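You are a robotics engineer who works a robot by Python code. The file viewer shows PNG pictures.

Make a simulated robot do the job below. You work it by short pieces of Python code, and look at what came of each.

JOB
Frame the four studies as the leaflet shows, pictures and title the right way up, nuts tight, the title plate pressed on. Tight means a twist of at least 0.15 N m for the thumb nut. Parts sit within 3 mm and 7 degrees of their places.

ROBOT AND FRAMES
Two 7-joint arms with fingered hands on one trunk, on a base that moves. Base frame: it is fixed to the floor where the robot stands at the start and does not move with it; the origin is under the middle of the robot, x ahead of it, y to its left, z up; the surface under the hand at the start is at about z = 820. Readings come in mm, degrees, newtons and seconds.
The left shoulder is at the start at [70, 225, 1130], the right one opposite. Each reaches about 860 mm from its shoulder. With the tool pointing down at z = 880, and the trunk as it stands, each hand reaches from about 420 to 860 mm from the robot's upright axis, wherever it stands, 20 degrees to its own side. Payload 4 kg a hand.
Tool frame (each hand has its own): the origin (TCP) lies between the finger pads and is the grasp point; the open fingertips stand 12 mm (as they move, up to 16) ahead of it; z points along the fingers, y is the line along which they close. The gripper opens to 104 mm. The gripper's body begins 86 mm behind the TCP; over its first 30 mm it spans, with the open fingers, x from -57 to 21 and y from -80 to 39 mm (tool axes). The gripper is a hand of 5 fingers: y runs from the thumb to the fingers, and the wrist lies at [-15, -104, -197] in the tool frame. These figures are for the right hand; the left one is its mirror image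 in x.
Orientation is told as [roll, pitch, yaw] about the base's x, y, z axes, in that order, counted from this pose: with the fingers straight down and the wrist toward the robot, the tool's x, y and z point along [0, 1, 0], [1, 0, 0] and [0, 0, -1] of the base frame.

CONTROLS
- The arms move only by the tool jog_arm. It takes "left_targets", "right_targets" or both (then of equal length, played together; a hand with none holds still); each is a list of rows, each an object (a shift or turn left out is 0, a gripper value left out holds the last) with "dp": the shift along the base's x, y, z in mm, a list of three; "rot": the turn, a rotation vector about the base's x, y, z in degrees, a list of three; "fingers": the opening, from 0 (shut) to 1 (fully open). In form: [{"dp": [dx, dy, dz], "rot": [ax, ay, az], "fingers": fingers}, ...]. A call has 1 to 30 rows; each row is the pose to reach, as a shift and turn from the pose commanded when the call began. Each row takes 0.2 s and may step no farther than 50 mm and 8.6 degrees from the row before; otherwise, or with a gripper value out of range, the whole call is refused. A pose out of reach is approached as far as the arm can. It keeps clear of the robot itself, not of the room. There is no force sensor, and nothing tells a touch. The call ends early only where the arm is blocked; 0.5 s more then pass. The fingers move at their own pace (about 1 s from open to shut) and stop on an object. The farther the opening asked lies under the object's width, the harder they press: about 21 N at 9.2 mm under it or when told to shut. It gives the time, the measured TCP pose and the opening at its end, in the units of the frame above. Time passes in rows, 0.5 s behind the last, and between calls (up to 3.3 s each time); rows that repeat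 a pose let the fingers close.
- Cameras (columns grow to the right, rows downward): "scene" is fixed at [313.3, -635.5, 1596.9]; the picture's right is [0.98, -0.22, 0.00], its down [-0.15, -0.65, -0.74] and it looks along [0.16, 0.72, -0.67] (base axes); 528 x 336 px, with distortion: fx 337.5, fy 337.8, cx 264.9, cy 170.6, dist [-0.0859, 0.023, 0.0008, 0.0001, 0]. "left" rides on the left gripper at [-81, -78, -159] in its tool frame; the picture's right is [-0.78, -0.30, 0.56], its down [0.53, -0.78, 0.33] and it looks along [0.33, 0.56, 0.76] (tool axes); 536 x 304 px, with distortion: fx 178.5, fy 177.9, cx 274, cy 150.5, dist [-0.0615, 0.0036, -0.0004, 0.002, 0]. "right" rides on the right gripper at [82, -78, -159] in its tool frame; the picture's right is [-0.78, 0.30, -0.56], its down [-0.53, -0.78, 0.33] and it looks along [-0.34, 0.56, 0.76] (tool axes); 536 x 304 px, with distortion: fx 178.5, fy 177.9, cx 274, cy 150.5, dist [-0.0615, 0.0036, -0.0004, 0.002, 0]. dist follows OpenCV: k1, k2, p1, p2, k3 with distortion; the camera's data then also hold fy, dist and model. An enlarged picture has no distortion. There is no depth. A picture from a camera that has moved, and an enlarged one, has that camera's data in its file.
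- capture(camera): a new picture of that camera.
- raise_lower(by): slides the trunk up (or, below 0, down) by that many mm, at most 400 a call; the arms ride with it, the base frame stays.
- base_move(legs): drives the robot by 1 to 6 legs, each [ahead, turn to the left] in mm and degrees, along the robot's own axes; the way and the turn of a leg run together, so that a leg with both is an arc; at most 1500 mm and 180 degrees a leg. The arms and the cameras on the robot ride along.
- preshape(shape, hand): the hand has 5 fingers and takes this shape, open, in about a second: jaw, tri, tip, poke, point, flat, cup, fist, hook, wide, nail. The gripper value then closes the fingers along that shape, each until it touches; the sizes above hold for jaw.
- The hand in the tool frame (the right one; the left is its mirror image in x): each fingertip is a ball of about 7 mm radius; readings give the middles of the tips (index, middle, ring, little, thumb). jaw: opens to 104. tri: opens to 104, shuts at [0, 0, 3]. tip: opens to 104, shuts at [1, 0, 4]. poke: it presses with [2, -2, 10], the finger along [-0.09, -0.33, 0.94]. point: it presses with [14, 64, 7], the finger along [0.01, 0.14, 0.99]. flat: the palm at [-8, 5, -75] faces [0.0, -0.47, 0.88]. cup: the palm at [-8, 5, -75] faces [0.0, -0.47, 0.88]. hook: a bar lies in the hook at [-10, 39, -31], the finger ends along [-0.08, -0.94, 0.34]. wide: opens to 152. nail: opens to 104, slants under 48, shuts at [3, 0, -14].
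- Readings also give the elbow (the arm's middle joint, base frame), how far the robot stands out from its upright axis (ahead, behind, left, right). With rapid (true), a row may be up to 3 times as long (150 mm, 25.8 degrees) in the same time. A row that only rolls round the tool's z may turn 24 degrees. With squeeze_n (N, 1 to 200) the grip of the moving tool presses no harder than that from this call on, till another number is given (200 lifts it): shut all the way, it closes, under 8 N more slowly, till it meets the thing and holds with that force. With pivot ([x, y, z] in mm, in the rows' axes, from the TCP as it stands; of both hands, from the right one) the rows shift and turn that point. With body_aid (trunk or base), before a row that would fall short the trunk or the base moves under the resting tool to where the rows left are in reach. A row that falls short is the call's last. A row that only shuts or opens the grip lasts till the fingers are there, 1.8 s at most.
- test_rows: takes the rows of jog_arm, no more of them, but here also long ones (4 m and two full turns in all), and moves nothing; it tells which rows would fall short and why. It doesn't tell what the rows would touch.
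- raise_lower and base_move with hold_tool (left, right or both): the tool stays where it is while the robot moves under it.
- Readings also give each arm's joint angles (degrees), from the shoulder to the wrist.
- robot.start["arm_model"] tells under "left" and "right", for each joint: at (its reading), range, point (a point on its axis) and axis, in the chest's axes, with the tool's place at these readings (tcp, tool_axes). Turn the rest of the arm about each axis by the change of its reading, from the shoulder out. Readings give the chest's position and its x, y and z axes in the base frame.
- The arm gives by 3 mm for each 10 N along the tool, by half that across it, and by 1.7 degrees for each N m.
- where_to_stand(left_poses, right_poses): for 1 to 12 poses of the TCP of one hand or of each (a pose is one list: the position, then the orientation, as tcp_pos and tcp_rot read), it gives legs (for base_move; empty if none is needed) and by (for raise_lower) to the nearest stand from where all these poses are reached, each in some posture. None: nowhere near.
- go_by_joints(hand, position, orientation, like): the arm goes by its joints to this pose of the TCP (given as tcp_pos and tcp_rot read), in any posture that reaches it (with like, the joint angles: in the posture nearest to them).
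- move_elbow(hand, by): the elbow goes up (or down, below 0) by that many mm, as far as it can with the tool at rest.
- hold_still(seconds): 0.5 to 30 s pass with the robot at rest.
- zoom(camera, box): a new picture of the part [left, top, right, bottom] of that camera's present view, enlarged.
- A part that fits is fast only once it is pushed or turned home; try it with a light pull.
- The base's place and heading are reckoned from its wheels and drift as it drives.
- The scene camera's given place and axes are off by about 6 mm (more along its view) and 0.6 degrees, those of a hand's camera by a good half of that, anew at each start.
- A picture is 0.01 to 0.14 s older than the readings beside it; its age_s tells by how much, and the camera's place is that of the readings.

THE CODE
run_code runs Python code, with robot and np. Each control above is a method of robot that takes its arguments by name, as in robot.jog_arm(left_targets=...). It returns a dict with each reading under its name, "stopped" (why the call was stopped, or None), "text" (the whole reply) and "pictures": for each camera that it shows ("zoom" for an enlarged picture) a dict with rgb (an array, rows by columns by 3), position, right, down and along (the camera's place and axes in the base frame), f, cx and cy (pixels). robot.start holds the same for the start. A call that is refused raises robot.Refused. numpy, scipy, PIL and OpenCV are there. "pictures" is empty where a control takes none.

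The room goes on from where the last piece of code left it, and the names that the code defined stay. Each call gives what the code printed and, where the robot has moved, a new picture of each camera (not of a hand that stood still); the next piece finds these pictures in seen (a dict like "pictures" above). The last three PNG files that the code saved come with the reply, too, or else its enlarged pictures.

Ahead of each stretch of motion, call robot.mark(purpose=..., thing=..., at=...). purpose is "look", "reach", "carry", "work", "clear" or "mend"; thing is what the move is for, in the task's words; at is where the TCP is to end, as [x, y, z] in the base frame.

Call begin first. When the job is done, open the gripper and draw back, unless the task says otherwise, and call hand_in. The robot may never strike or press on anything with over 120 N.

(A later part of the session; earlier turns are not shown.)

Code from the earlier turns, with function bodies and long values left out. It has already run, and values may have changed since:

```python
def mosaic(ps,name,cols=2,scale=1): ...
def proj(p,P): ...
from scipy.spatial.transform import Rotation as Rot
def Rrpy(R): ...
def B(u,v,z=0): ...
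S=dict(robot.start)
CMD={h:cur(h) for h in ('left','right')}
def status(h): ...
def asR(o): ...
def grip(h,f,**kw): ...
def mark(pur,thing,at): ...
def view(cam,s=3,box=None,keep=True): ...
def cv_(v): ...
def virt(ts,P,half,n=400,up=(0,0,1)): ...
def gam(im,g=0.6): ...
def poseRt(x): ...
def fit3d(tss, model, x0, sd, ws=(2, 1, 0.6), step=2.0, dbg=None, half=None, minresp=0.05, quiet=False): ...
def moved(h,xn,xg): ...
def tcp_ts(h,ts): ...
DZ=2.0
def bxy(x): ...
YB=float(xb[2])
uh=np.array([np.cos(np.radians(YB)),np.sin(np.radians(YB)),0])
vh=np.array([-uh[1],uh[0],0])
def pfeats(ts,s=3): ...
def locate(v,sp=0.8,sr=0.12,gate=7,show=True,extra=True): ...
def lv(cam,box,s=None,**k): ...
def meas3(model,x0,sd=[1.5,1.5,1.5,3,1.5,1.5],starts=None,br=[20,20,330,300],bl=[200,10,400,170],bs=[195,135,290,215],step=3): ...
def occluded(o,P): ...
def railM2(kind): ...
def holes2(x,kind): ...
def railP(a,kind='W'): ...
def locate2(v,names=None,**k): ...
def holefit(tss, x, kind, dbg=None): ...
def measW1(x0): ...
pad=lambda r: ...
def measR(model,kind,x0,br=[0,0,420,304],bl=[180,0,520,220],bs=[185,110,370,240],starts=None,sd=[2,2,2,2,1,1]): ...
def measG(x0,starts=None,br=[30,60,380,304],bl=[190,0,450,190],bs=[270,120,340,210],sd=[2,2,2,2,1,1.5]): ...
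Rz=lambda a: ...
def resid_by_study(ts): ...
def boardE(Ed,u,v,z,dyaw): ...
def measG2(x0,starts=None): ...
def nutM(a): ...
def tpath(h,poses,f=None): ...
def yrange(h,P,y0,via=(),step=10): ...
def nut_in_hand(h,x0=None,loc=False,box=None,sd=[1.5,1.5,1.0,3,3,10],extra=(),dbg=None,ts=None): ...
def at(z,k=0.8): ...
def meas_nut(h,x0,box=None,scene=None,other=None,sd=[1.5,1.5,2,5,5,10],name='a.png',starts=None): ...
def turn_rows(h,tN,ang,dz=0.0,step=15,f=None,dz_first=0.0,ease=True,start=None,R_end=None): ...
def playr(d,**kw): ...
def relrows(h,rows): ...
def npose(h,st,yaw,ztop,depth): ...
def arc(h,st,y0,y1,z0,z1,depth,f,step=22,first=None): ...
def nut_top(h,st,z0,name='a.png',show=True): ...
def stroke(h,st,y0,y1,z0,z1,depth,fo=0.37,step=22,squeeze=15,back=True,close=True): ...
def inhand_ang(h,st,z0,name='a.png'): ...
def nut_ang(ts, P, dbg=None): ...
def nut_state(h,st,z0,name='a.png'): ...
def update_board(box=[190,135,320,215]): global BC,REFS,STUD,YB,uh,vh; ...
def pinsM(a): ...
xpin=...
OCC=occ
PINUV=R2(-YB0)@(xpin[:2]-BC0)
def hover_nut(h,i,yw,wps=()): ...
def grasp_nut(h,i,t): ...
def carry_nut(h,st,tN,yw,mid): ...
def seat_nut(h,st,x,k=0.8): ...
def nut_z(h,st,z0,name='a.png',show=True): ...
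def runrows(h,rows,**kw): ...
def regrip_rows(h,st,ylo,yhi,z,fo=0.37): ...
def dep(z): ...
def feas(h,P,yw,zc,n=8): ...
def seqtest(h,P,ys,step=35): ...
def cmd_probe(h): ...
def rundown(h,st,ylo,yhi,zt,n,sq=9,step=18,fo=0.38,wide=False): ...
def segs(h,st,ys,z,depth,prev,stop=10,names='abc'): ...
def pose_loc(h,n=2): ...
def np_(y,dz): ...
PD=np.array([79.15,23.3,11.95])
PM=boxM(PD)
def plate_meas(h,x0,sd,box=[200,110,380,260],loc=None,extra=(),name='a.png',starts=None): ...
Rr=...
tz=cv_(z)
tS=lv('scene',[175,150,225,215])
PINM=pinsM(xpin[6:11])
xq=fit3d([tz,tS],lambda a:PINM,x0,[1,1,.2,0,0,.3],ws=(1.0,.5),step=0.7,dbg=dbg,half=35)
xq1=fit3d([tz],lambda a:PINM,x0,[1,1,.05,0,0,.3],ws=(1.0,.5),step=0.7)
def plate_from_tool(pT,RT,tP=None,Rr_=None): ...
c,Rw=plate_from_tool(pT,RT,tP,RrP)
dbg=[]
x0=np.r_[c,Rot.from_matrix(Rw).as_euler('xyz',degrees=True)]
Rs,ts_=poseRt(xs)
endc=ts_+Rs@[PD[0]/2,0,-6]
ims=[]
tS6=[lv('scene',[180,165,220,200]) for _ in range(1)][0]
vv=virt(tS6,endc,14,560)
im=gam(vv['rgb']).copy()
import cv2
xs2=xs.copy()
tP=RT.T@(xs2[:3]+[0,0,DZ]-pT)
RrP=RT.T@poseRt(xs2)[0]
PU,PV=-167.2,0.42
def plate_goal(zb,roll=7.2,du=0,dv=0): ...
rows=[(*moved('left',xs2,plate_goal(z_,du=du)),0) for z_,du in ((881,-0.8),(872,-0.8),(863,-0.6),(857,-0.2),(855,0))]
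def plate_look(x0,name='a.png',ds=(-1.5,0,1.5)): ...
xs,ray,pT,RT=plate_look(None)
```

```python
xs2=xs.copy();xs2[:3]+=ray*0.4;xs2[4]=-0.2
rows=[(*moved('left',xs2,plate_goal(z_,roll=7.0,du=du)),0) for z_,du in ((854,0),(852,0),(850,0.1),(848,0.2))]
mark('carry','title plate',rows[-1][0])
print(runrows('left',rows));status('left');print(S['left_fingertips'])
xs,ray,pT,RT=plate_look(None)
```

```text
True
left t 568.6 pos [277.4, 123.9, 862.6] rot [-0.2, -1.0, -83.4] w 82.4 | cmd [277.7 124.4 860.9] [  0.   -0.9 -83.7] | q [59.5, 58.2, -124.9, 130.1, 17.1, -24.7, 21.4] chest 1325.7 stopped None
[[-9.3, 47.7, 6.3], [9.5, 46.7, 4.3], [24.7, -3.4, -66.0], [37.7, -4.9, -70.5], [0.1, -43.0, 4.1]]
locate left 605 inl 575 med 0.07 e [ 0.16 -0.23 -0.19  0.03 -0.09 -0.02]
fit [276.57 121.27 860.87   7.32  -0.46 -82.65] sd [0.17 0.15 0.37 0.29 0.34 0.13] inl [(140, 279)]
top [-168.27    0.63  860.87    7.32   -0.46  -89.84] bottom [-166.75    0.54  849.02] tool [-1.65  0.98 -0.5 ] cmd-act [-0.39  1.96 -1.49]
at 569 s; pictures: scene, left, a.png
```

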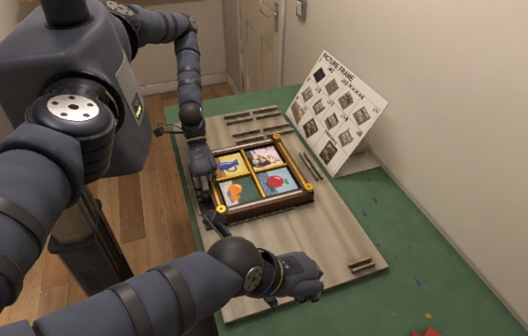

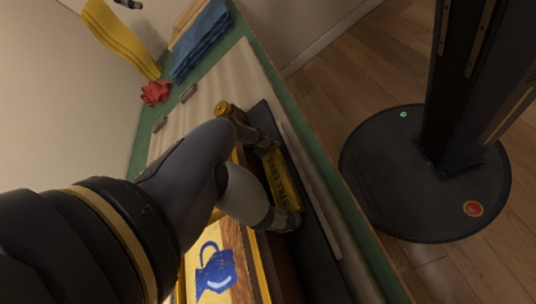

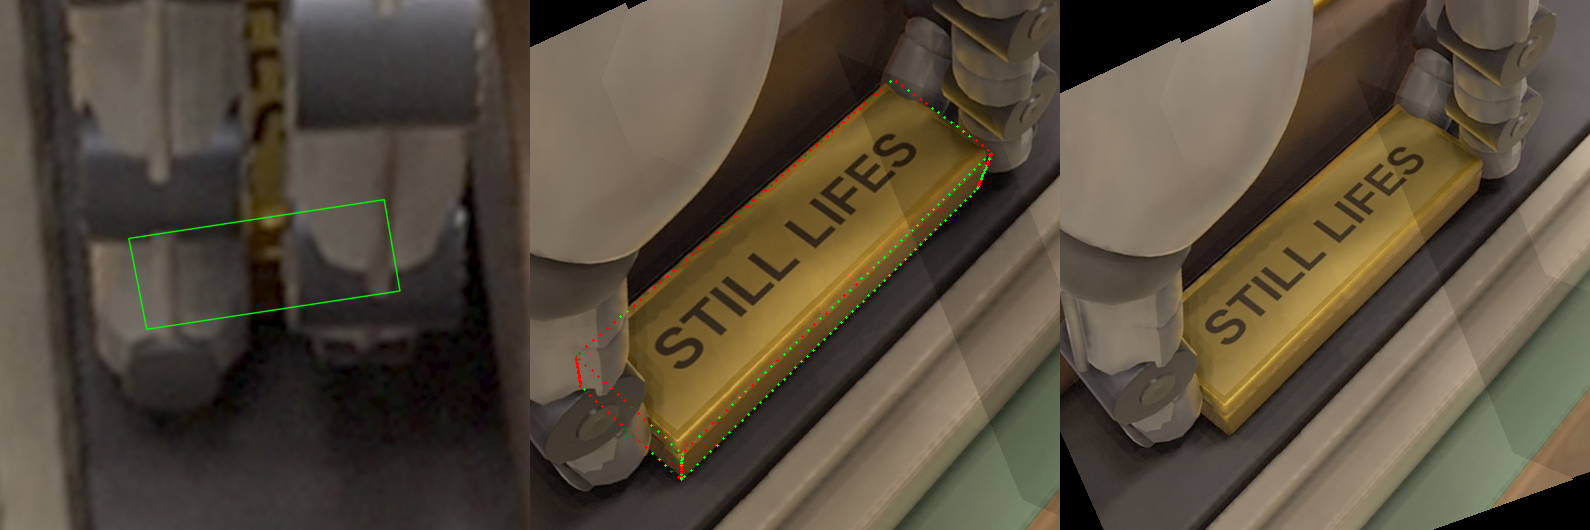

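```python
P0,R0c=CMD['left']
rows=[(P0+[0,0,-d],R0c,0) for d in (1.7,3.5,5.2)]
mark('work','title plate',rows[-1][0])
print(runrows('left',rows));status('left');print(S['left_fingertips'])
xs,ray,pT,RT=plate_look(xs-[0,0,2,3,0,0])
```

```text
True
left t 569.6 pos [276.8, 122.0, 859.7] rot [-0.3, -0.8, -83.4] w 82.1 | cmd [277.7 124.4 855.7] [  0.   -0.9 -83.7] | q [58.9, 57.8, -124.5, 129.5, 16.8, -24.8, 21.6] chest 1328.2 stopped None
[[-7.8, 47.4, 6.5], [9.4, 44.4, 3.5], [24.7, -3.4, -66.0], [37.7, -4.9, -70.5], [0.2, -43.5, 2.7]]
locate left 629 inl 596 med 0.07 e [ 0.29 -0.02  0.75 -0.02 -0.04 -0.  ]
fit [275.81 121.14 859.     8.99  -0.2  -82.98] sd [0.17 0.14 0.38 0.25 0.39 0.15] inl [(148, 279)]
top [-169.04    0.6   859.      8.99   -0.2    89.83] bottom [-167.17    0.56  847.19] tool [-1.98  0.31 -1.9 ] cmd-act [-0.03  2.73 -3.43]
at 570 s; pictures: scene, left, a.png
```

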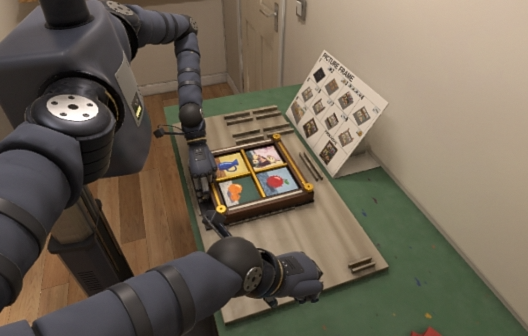

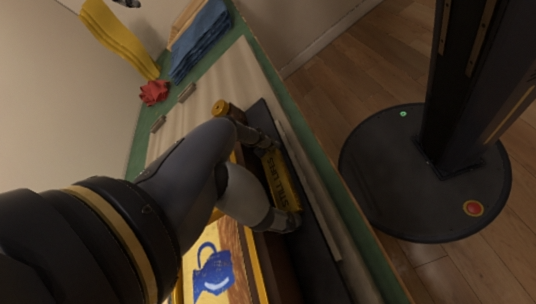

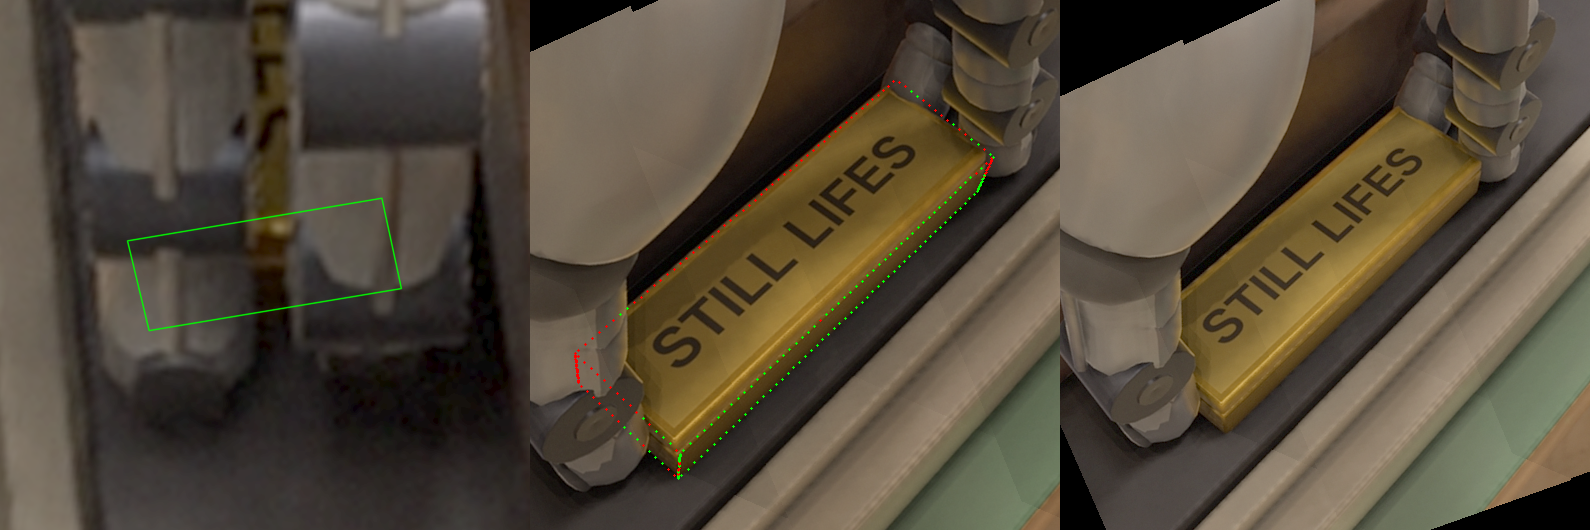

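```python
P0,R0c=CMD['left']
Pz=B(PU-1.0,PV+1.5,883)
rows=[(P0+[0,0,2.5],R0c,0.86),(P0+[0,0,5],R0c,0.88),(P0+[-0.5,0,14],R0c,0.88),(np.r_[P0[:2]+[-1,0],882],asR(YB-90-0.3),0.88)]
mark('clear','title plate',rows[-1][0])
print(runrows('left',rows));status('left');print(S['left_fingertips'])
def plate_free(x0=None,name='a.png',sd=[1,1,1.5,3,2,2]):
    vL=view('left',4,[130,60,400,304],keep=False);tL=locate(vL)
    z=view('left',6,[235,120,345,250],keep=False);z['e']=vL['e'];tz=cv_(z);pT,RT=tcp_ts('left',tz);dbg=[]
    tS6=lv('scene',[175,160,225,210])
    if x0 is None: x0=plate_goal(846.2,roll=0)
    xs=fit3d([tz,tS6],lambda a:PM,x0,sd,ws=(1.5,.8,.5),step=1.5,dbg=dbg);Rs,ts_=poseRt(xs)
    print('top',bxy(xs).round(2),'bottom',bxy(np.r_[ts_-PD[2]*Rs[:,2],0,0,0])[:3].round(2),'cmd-act',(CMD['left'][0]-pT).round(2))
    mosaic(dbg+[gam(virt(tz,ts_-[0,0,8],55,530)['rgb'])],name,3,1);return xs,tz,tS6,pT,RT
xs,tz,tS6,pT,RT=plate_free()
```

```text
True
left t 570.9 pos [276.3, 123.6, 884.3] rot [0.1, -0.2, -82.9] w 91.6 | cmd [276.7 124.4 882. ] [  0.    0.  -83.1] | q [61.9, 59.7, -125.0, 134.1, 19.0, -28.0, 20.9] chest 1328.0 stopped None
[[-7.8, 51.6, 5.0], [8.8, 53.5, 4.8], [26.3, -6.8, -60.7], [37.2, -8.9, -66.9], [0.2, -53.2, 3.7]]
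locate left 872 inl 818 med 0.09 e [ 0.14  0.13  0.57  0.11 -0.03  0.  ]
fit [277.63 121.45 858.31  -0.74  -0.56 -83.18] sd [0.07 0.06 0.16 0.25 0.19 0.08] inl [(238, 279), (75, 202)]
top [-167.19    0.68  858.31   -0.74   -0.56   89.64] bottom [-167.35    0.57  846.36] cmd-act [-0.72  1.35 -0.25]
at 571 s; pictures: scene, left, a.png
```

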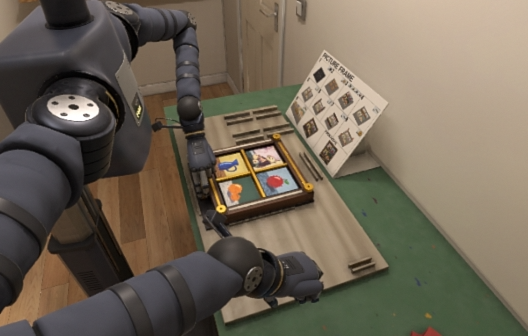

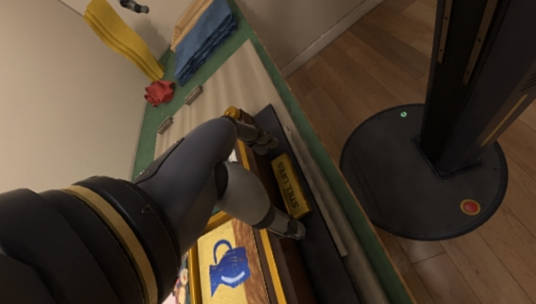

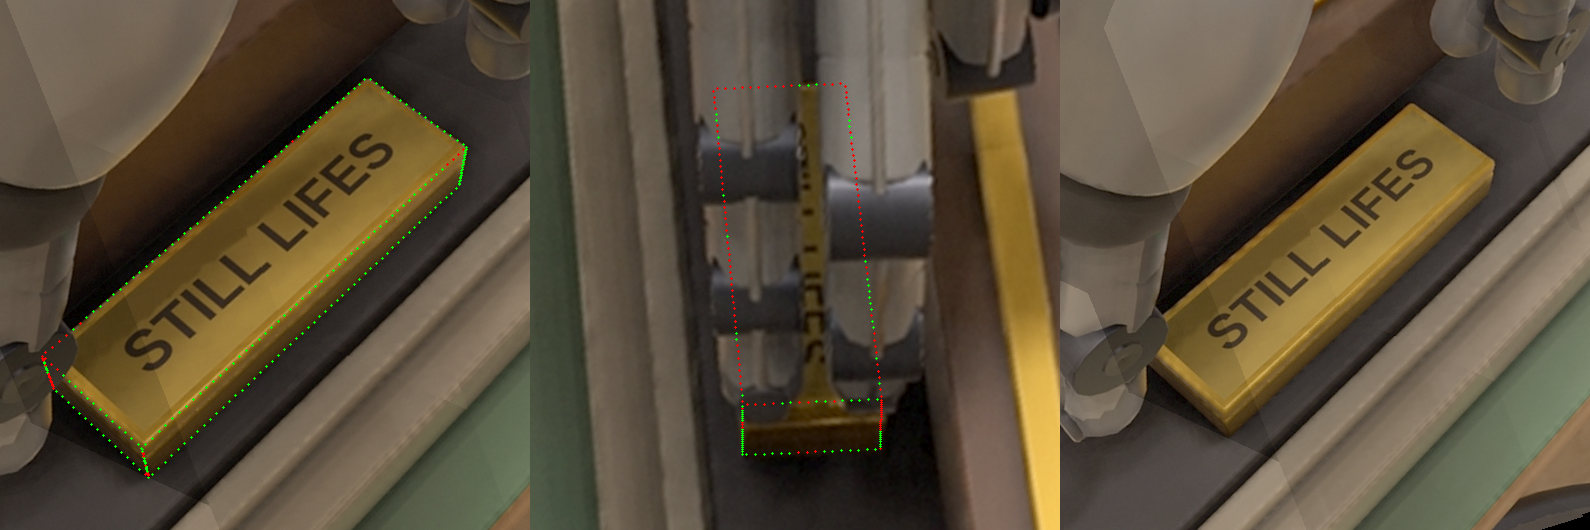

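```python
Rp=asR(YB-90);O=np.array([-0.5,1.6,0])
def PP(v,z,du=-0.3): return B(PU+du,PV+v,z)+O
rows=[(PP(8,882),Rp,0.45),(PP(18,881),Rp,0.0),(PP(22,878),Rp,0.0),(PP(22,875),Rp,0.0),(PP(22,872),Rp,0.0),(PP(22,869),Rp,0),(PP(22,866),Rp,0),(PP(22,863),Rp,0)]
rows.insert(2,(PP(21,880),Rp,0.0))
mark('work','title plate',rows[-1][0])
print(runrows('left',rows,squeeze_n=200));status('left');print(S['left_fingertips'])
def press_look(name='a.png'):
    vL=view('left',4,[130,60,400,304],keep=False);tL=locate(vL)
    z=view('left',6,[225,110,335,245],keep=False);z['e']=vL.get('e',0);tz=cv_(z);pT,RT=tcp_ts('left',tz);dbg=[]
    tS6=lv('scene',[175,160,225,210])
    xs=fit3d([tz,tS6],lambda a:PM,plate_goal(846.1,roll=0),[.3,.3,1,2,2,1],ws=(1.2,.8,.5),step=1.5,dbg=dbg);Rs,ts_=poseRt(xs)
    print('top',bxy(xs).round(2),'cmd-act',(CMD['left'][0]-pT).round(2),'tips uvz',[bxy(np.r_[pT+RT@S['left_fingertips'][i]-[0,0,DZ],0,0,0])[:3].round(1).tolist() for i in(0,1,4)])
    mosaic(dbg+[gam(virt(tz,ts_-[0,0,0],55,530)['rgb'])],name,3,1);return xs
xs=press_look()
```

```text
True
left t 573.2 pos [275.7, 138.2, 872.2] rot [0.0, -1.5, -83.0] w 32.0 | cmd [274.1 144.6 863. ] [  0.    0.  -82.8] | q [61.0, 62.4, -126.2, 131.5, 18.1, -22.4, 18.5] chest 1326.7 stopped None
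[[-9.0, 26.9, 4.6], [9.1, 19.0, 4.5], [24.7, -6.9, -55.7], [35.5, -8.1, -62.6], [0.7, -27.1, 2.9]]
locate left 630 inl 601 med 0.08 e [ 0.04  0.45  1.02  0.06 -0.13 -0.  ]
fit [277.96 120.88 857.42  -1.41  -0.92 -83.19] sd [0.08 0.08 0.18 0.28 0.31 0.11] inl [(153, 279), (136, 202)]
top [-166.94    0.07  857.42   -1.41   -0.92   89.63] cmd-act [-1.69  7.35 -8.03] tips uvz [[-176.1, -10.4, 865.2], [-158.0, -2.6, 865.1], [-166.3, 43.6, 865.3]]
at 573 s; pictures: scene, left, a.png
```

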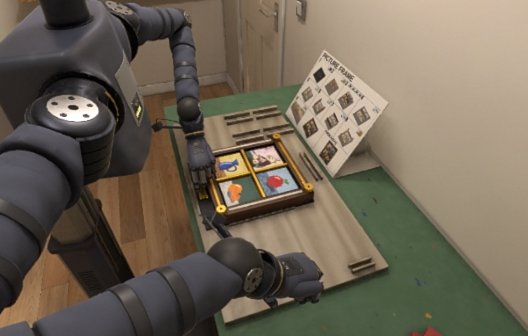

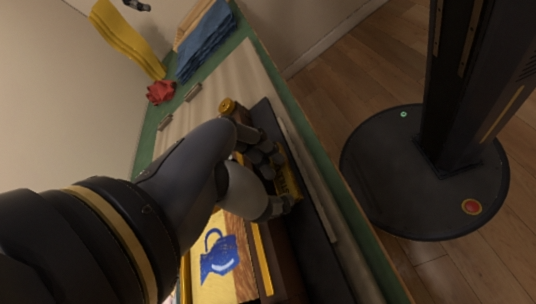

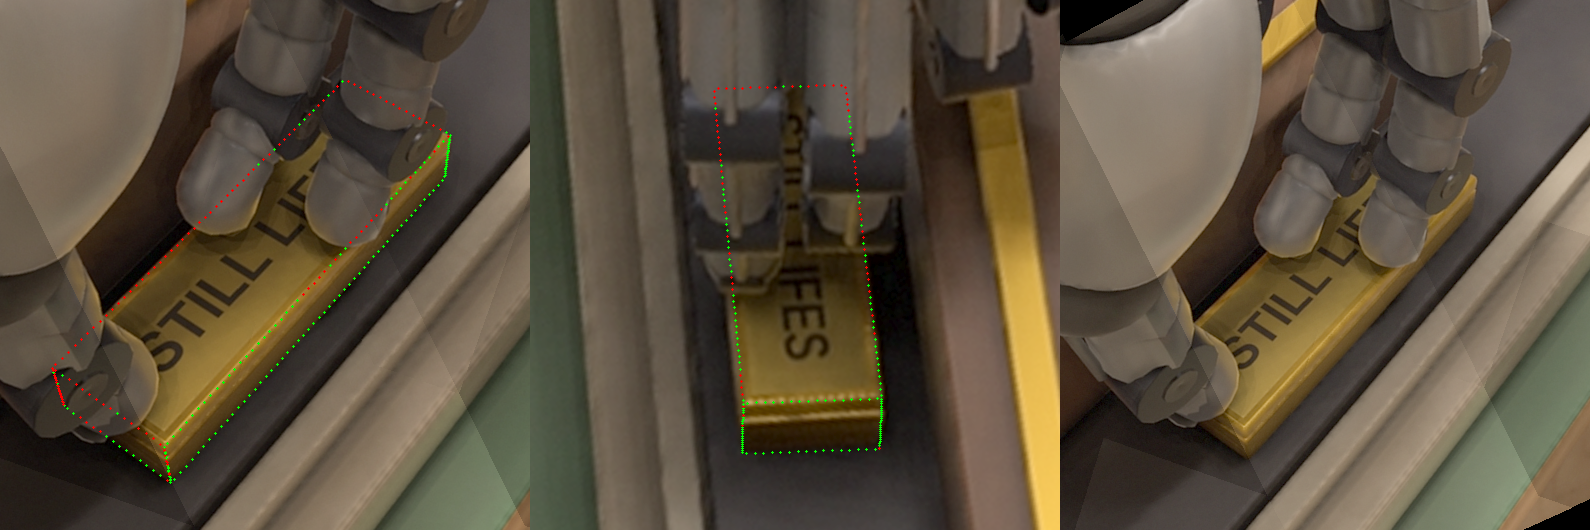

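```python
rows=[(PP(20,870),Rp,0.0),(PP(14,877),Rp,0.0),(PP(0,880),Rp,0.0),(PP(-14,880),Rp,0.0),(PP(-22,878),Rp,0.0)]
mark('work','title plate',PP(-22,859))
print(runrows('left',rows,squeeze_n=200));status('left');print(S['left_fingertips'])
```

```text
True
left t 574.9 pos [278.5, 99.1, 877.9] rot [-0.1, 0.0, -82.8] w 3.3 | cmd [279.6 100.9 878. ] [  0.    0.  -82.8] | q [59.8, 54.1, -122.4, 133.0, 17.8, -32.0, 25.1] chest 1325.3 stopped None
[[-7.5, 3.0, 4.3], [8.3, 0.8, 2.8], [24.7, -6.9, -55.7], [35.5, -8.1, -62.6], [-0.6, -12.8, 1.5]]
at 575 s; pictures: scene, left
```

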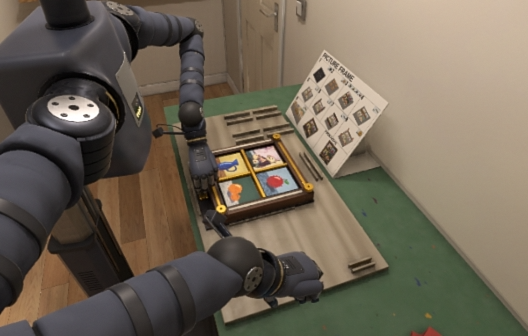

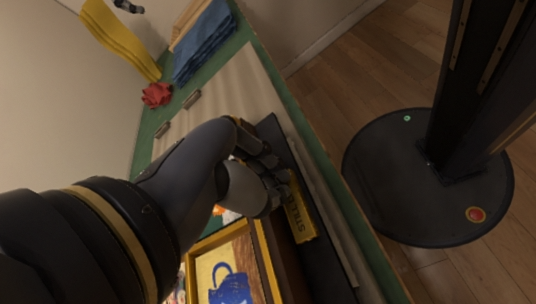

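```python
rows=[(PP(-22,z_),Rp,0.0) for z_ in (874,870,866,862,859)]
mark('work','title plate',rows[-1][0])
print(runrows('left',rows));status('left');print(S['left_fingertips'])
xs=press_look()
```

```text
True
left t 576.4 pos [278.4, 100.3, 871.1] rot [-0.2, 0.2, -82.9] w 0.2 | cmd [279.6 100.9 859. ] [  0.    0.  -82.8] | q [58.8, 53.7, -122.3, 131.5, 17.4, -31.2, 24.9] chest 1324.5 stopped None
[[-7.7, 0.0, 3.4], [9.1, -0.8, 2.1], [24.7, -6.1, -62.2], [35.7, -8.1, -67.9], [0.0, -5.2, 2.6]]
locate left 612 inl 525 med 0.09 e [ 0.79  0.71 -0.09  0.01  0.02 -0.1 ]
fit [277.83 121.33 857.77  -0.6   -0.88 -83.36] sd [0.07 0.06 0.17 0.32 0.26 0.11] inl [(163, 239), (113, 202)]
top [-167.02    0.54  857.77   -0.6    -0.88   89.45] cmd-act [  0.47   1.14 -10.69] tips uvz [[-176.1, -21.0, 864.3], [-159.3, -20.2, 865.6], [-168.4, -15.8, 865.1]]
at 576 s; pictures: scene, left, a.png
```

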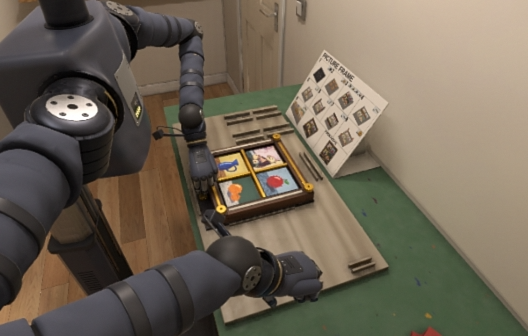

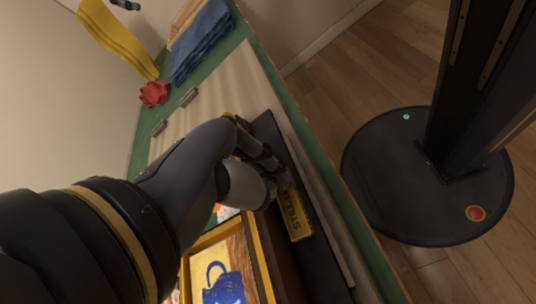

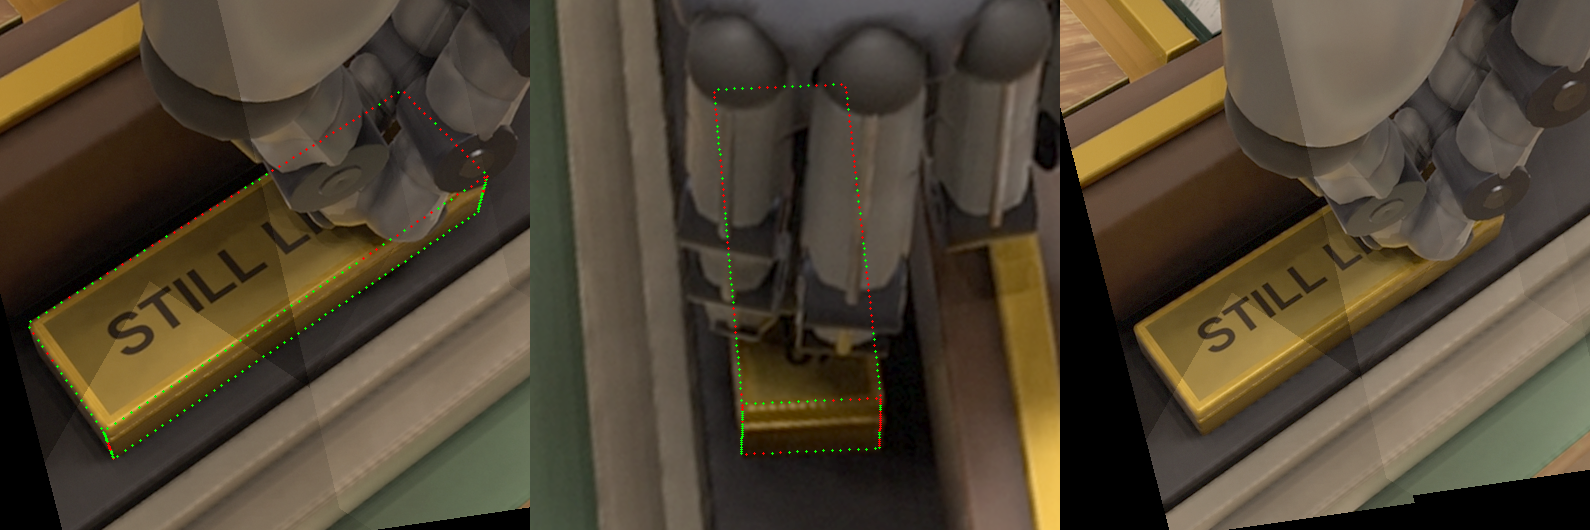

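```python
rows=[(PP(v_,z_),Rp,0.0) for v_,z_ in ((-22,868),(-19,876),(0,879),(16,877),(19,873),(19,869),(19,865),(19,861.5),(19,859))]
mark('work','title plate',rows[-1][0])
print(runrows('left',rows));status('left');print(S['left_fingertips'])
xs=press_look()
```

```text
True
left t 578.6 pos [273.1, 139.4, 871.0] rot [-0.1, -0.5, -82.8] w 0.2 | cmd [274.5 141.6 859. ] [  0.    0.  -82.8] | q [61.2, 61.7, -126.3, 131.9, 18.6, -24.2, 19.0] chest 1324.7 stopped None
[[-7.7, 0.0, 3.4], [8.6, -0.7, 1.7], [25.9, -4.8, -66.0], [36.6, -5.3, -70.4], [-0.4, -3.9, 2.5]]
locate left 708 inl 671 med 0.08 e [ 1.11  1.74 -0.15  0.   -0.02  0.04]
fit [277.9  121.12 857.7   -0.67  -0.99 -83.14] sd [0.07 0.06 0.14 0.3  0.17 0.08] inl [(204, 279), (116, 202)]
top [-166.98    0.32  857.7    -0.67   -0.99   89.68] cmd-act [  0.09   2.99 -10.76] tips uvz [[-176.0, 18.1, 864.4], [-159.7, 18.8, 866.0], [-168.7, 22.0, 865.2]]
at 579 s; pictures: scene, left, a.png
```

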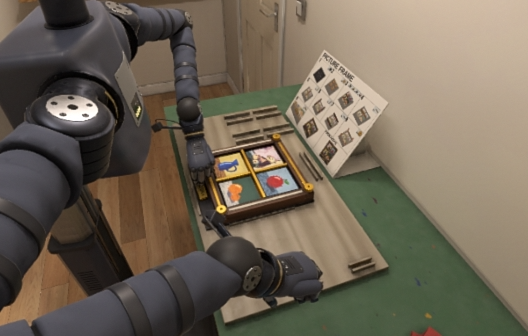

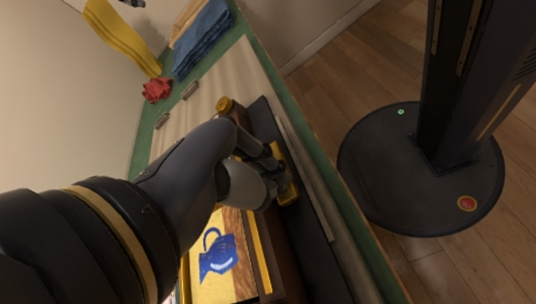

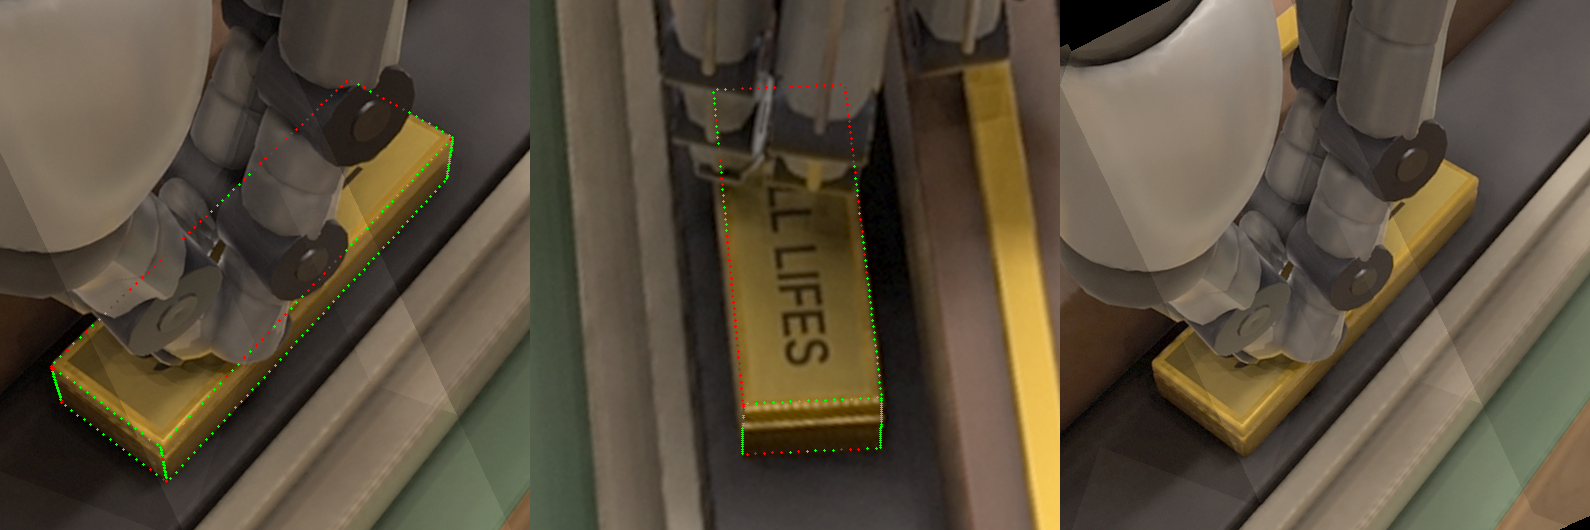

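```python
rows=[(PP(19,868),Rp,0.0),(PP(17,877),Rp,0.0),(PP(9,881),Rp,0.5),(PP(1.4,881),Rp,0.9),(PP(1.4,881),Rp,0.9)]
mark('reach','title plate',PP(1.4,861))
print(runrows('left',rows));status('left');print(S['left_fingertips'])
if S['left_grip_width']<88:
    grip('left',0.905);print(S['left_fingertips'])
xs=press_look()
```

```text
True
left t 580.0 pos [275.8, 123.6, 883.0] rot [0.0, 0.0, -82.7] w 89.0 | cmd [276.7 124.1 881. ] [  0.    0.  -82.8] | q [62.0, 59.0, -125.4, 133.7, 18.5, -28.2, 21.9] chest 1327.8 stopped None
[[-8.8, 49.2, 3.1], [8.3, 50.8, 4.8], [25.0, -6.4, -55.0], [35.6, -8.4, -62.1], [-0.4, -49.8, 3.8]]
locate left 855 inl 798 med 0.09 e [-0.24  2.03  0.25  0.03  0.04  0.05]
fit [277.66 121.29 858.29  -0.97  -0.67 -83.11] sd [0.08 0.06 0.18 0.25 0.2  0.09] inl [(224, 279), (66, 202)]
top [-167.19    0.52  858.29   -0.97   -0.67   89.7 ] cmd-act [-0.19  1.38 -1.35] tips uvz [[-176.6, -47.1, 877.3], [-159.5, -48.7, 875.6], [-168.2, 51.9, 876.5]]
at 580 s; pictures: scene, left, a.png
```

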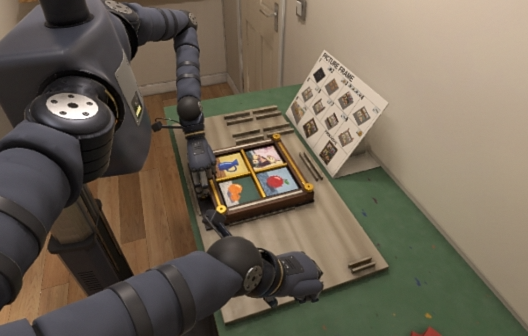

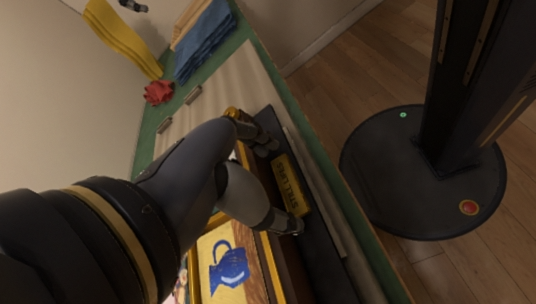

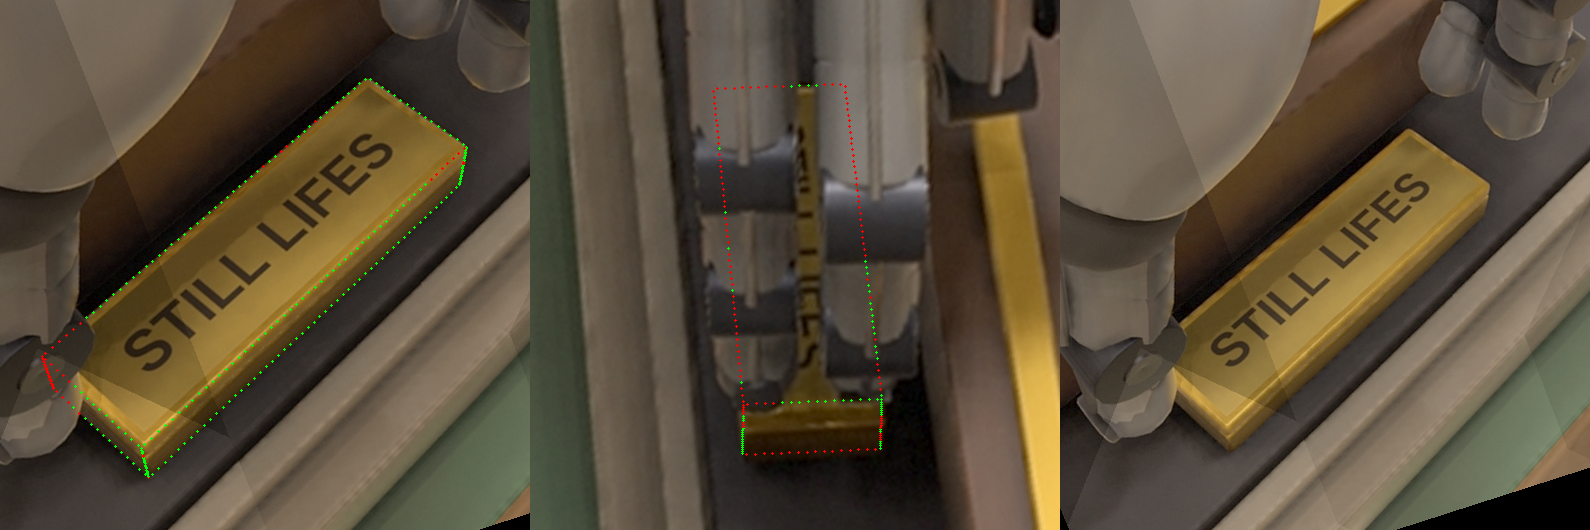

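```python
rows=[(PP(0.4,z_,du=0.2),Rp,0.9) for z_ in (875,867,862,860)]+[(PP(0.4,860,du=0.2),Rp,0.0)]
mark('work','title plate',rows[-1][0])
print(runrows('left',rows,squeeze_n=4));status('left');print(S['left_fingertips'])
xs=press_look('a.png')
```

```text
True
left t 582.6 pos [278.4, 122.7, 861.6] rot [0.0, 0.0, -82.7] w 75.4 | cmd [277.3 123.2 860. ] [  0.    0.  -82.8] | q [58.4, 57.5, -124.0, 129.9, 16.2, -26.5, 22.6] chest 1327.8 stopped None
[[-9.0, 47.3, 4.1], [8.8, 47.1, 4.1], [25.3, -7.0, -59.7], [36.1, -8.3, -65.3], [-0.1, -44.3, 3.0]]
locate left 636 inl 596 med 0.07 e [-0.23  0.65  0.4  -0.06 -0.06 -0.02]
fit [277.72 121.17 858.22  -1.09  -0.47 -82.96] sd [0.09 0.07 0.19 0.27 0.24 0.1 ] inl [(191, 279), (65, 202)]
top [-167.14    0.39  858.22   -1.09   -0.47   89.85] cmd-act [-0.64  1.06 -0.64] tips uvz [[-175.8, -46.0, 854.6], [-158.0, -45.7, 854.5], [-167.0, 45.6, 855.6]]
at 583 s; pictures: scene, left, a.png
```

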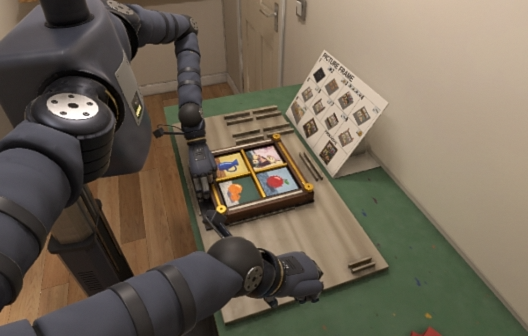

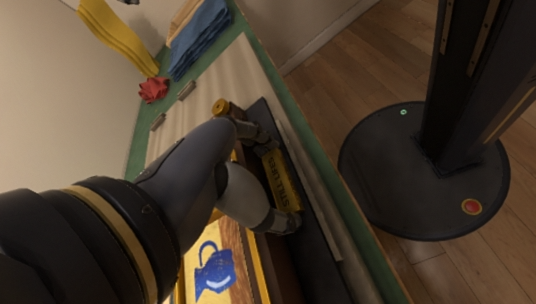

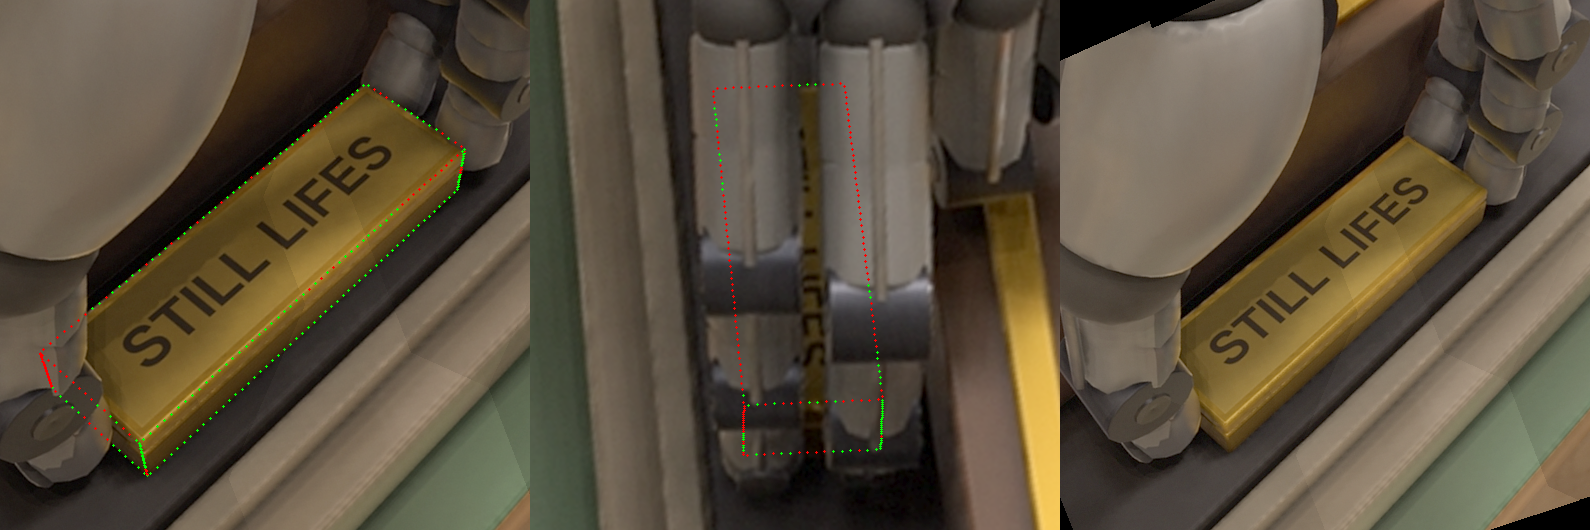

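```python
rows=[(PP(0.4,z_,du=0.2),Rp,0.0) for z_ in (861.5,862.7,863.5)]
mark('work','title plate',rows[-1][0])
print(runrows('left',rows));status('left');print(S['left_fingertips'])
xs=press_look('a.png')
```

```text
True
left t 583.5 pos [278.7, 122.3, 864.4] rot [-0.1, 0.0, -82.7] w 75.3 | cmd [277.3 123.2 863.5] [  0.    0.  -82.8] | q [58.8, 57.6, -124.1, 130.3, 16.6, -26.8, 22.5] chest 1327.8 stopped None
[[-9.0, 47.3, 4.1], [8.8, 47.1, 4.1], [25.2, -6.3, -63.0], [36.6, -5.3, -68.6], [-0.1, -44.3, 3.0]]
locate left 614 inl 584 med 0.07 e [ 0.52  0.86 -0.22 -0.03 -0.01  0.03]
fit [277.59 121.17 858.61  -1.08  -0.05 -82.75] sd [0.1  0.08 0.22 0.27 0.27 0.12] inl [(195, 279), (46, 202)]
top [-167.27    0.41  858.61   -1.08   -0.05  -89.94] cmd-act [-0.9   1.22  0.45] tips uvz [[-175.5, -46.2, 857.0], [-157.7, -45.9, 856.9], [-166.7, 45.4, 858.1]]
at 584 s; pictures: scene, a.png
```

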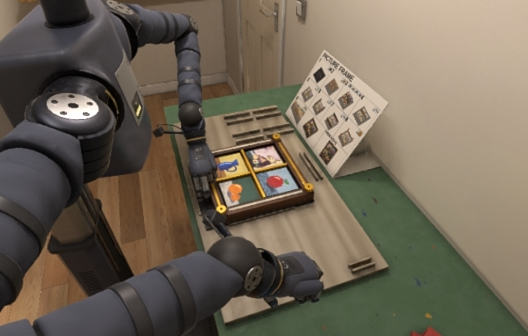

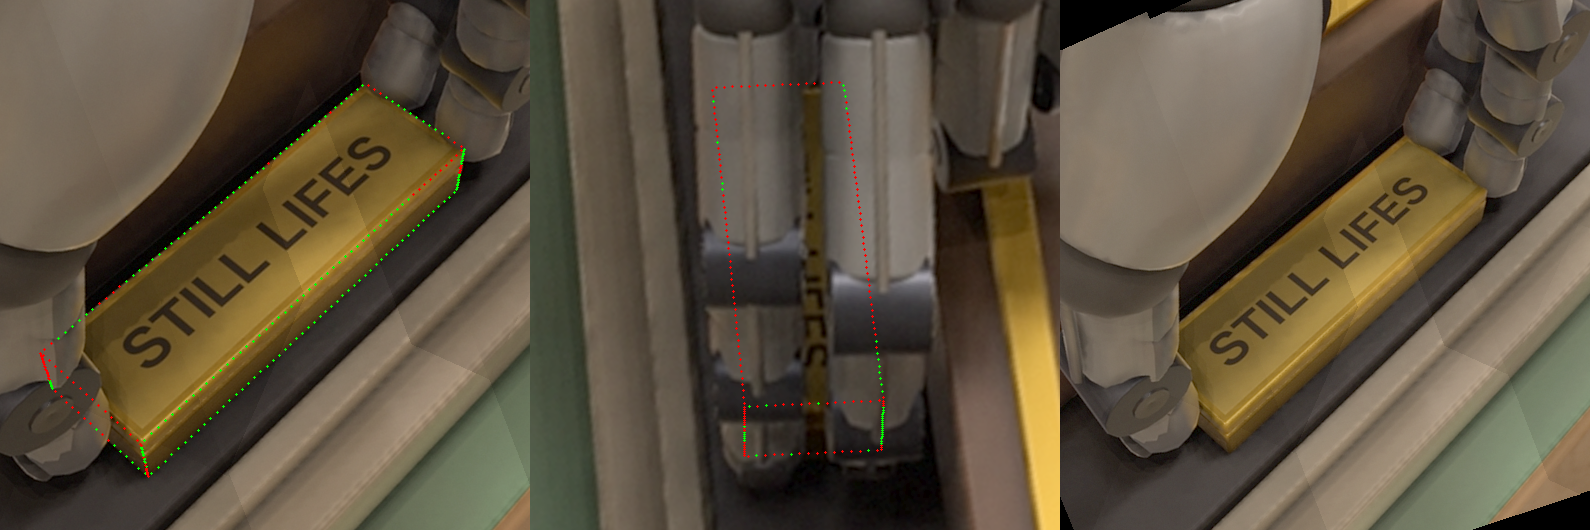

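```python
old_tS6=tS6
rows=[(PP(0.4,863.5,du=0.2),Rp,0.9),(PP(0.6,868,du=0),Rp,0.9),(PP(1,876,du=-0.3),Rp,0.9),(PP(1.4,882),Rp,0.9)]
mark('clear','title plate',rows[-1][0])
print(runrows('left',rows,squeeze_n=200));status('left');print(S['left_fingertips'])
xs,tz,tS6,pT,RT=plate_free(name='b.png')
e=B(PU,PV-39,852)
a=gam(virt(old_tS6,e,18,500)['rgb']);b=gam(virt(tS6,e,18,500)['rgb'])
ga=cv2.cvtColor(a,cv2.COLOR_RGB2GRAY).astype(float);gb=cv2.cvtColor(b,cv2.COLOR_RGB2GRAY).astype(float)
pa=ga[:,200:300].mean(1);pb=gb[:,200:300].mean(1)
print([(s,round(np.corrcoef(np.gradient(pa)[200:380],np.gradient(np.roll(pb,s))[200:380])[0,1],2)) for s in range(-6,7)],'px/mm',500/36)
mosaic([a,b],'a.png',2,1)
```

```text
True
left t 585.5 pos [276.5, 123.4, 884.5] rot [0.0, 0.0, -82.6] w 92.4 | cmd [276.7 124.1 882. ] [  0.    0.  -82.8] | q [61.8, 59.2, -125.0, 133.8, 19.0, -28.3, 21.3] chest 1327.8 stopped None
[[-8.9, 53.7, 4.0], [9.3, 53.9, 4.4], [25.1, -6.6, -56.4], [35.4, -7.4, -62.2], [0.2, -54.5, 2.7]]
locate left 894 inl 821 med 0.10 e [1.05 1.83 0.06 0.   0.   0.07]
fit [277.37 121.38 858.79  -0.89  -0.62 -83.17] sd [0.09 0.06 0.19 0.25 0.21 0.09] inl [(235, 279), (68, 202)]
top [-167.47    0.64  858.79   -0.89   -0.62   89.64] bottom [-167.65    0.52  846.85] cmd-act [-0.82  1.29 -1.21]
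[(-6, np.float64(0.56)), (-5, np.float64(0.45)), (-4, np.float64(0.33)), (-3, np.float64(0.22)), (-2, np.float64(0.11)), (-1, np.float64(0.02)), (0, np.float64(-0.05)), (1, np.float64(-0.11)), (2, np.float64(-0.15)), (3, np.float64(-0.17)), (4, np.float64(-0.17)), (5, np.float64(-0.16)), (6, np.float64(-0.14))] px/mm 13.88888888888889
at 586 s; pictures: scene, left, b.png, a.png
```

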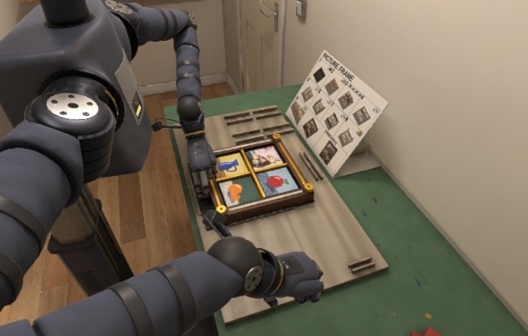

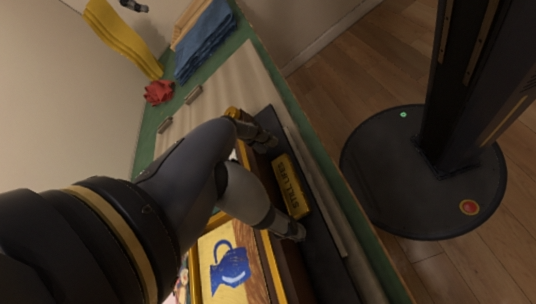

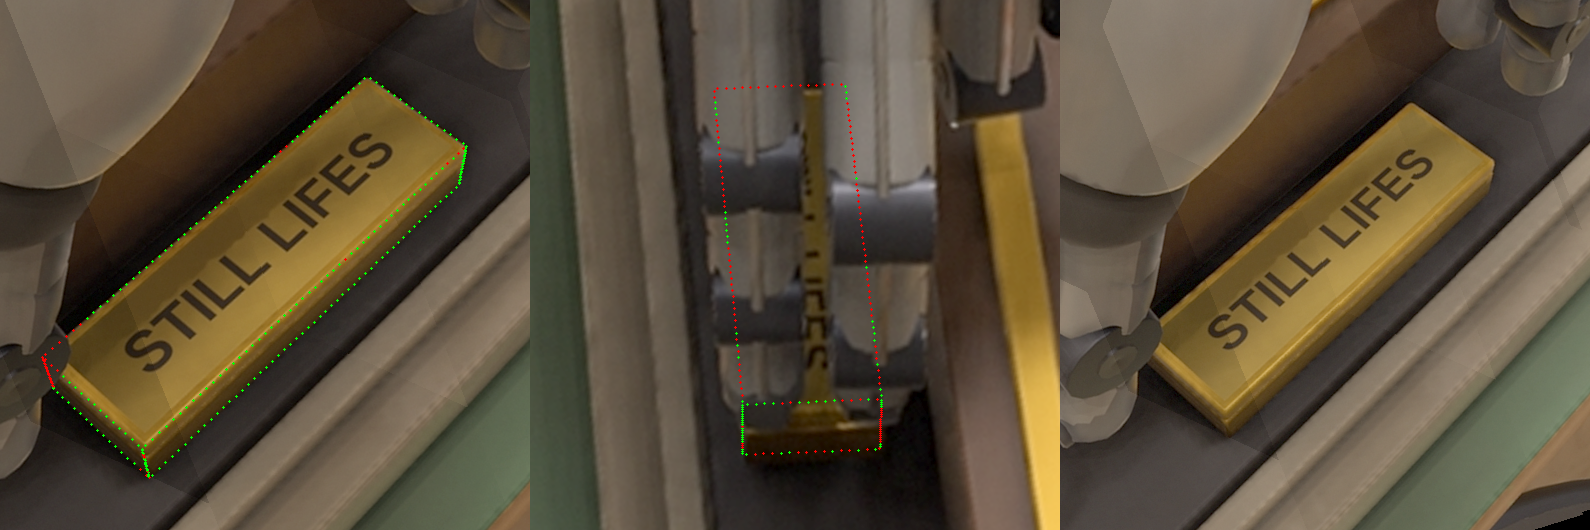

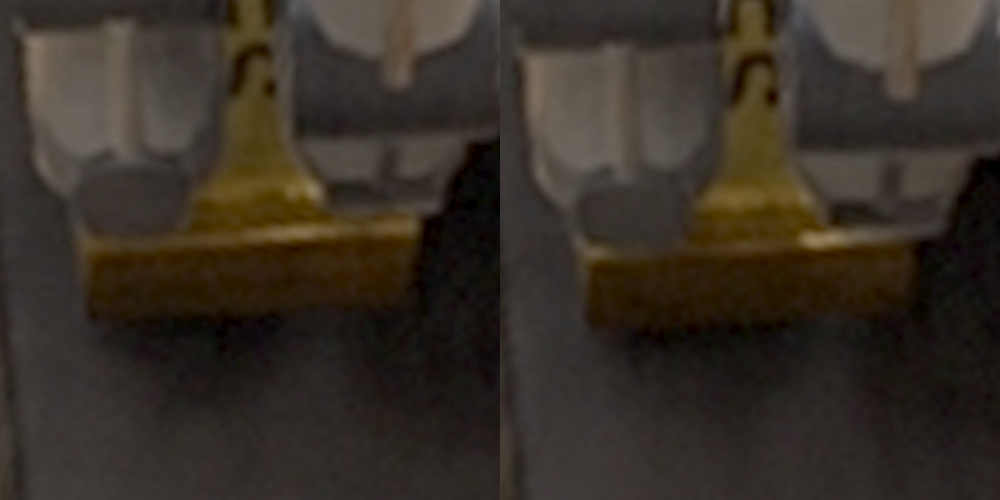

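```python
update_board()
xs,tz,tS6,pT,RT=plate_free(name='b.png')
x1=fit3d([tz],lambda a:PM,plate_goal(846.2,roll=0),[.15,.15,1.5,3,2,2],ws=(1.5,.8,.5),step=1.5);print('left only',bxy(x1).round(2))
```

```text
board moved [-0.06 -0.51  0.12] 1074 res 0.14
locate left 878 inl 813 med 0.10 e [ 1.03  0.99  0.5  -0.04 -0.05 -0.02]
fit [277.45 120.47 858.59  -0.82  -0.67 -83.08] sd [0.08 0.06 0.18 0.25 0.18 0.08] inl [(239, 279), (65, 202)]
top [-167.38    0.59  858.59   -0.82   -0.67   89.61] bottom [-167.55    0.45  846.64] cmd-act [-0.81  2.12 -1.21]
fit [277.52 120.44 858.43  -0.92  -0.84 -83.14] sd [0.09 0.06 0.21 0.25 0.21 0.09] inl [(237, 279)]
left only [-167.31    0.54  858.43   -0.92   -0.84   89.55]
at 586 s; pictures: b.png
```

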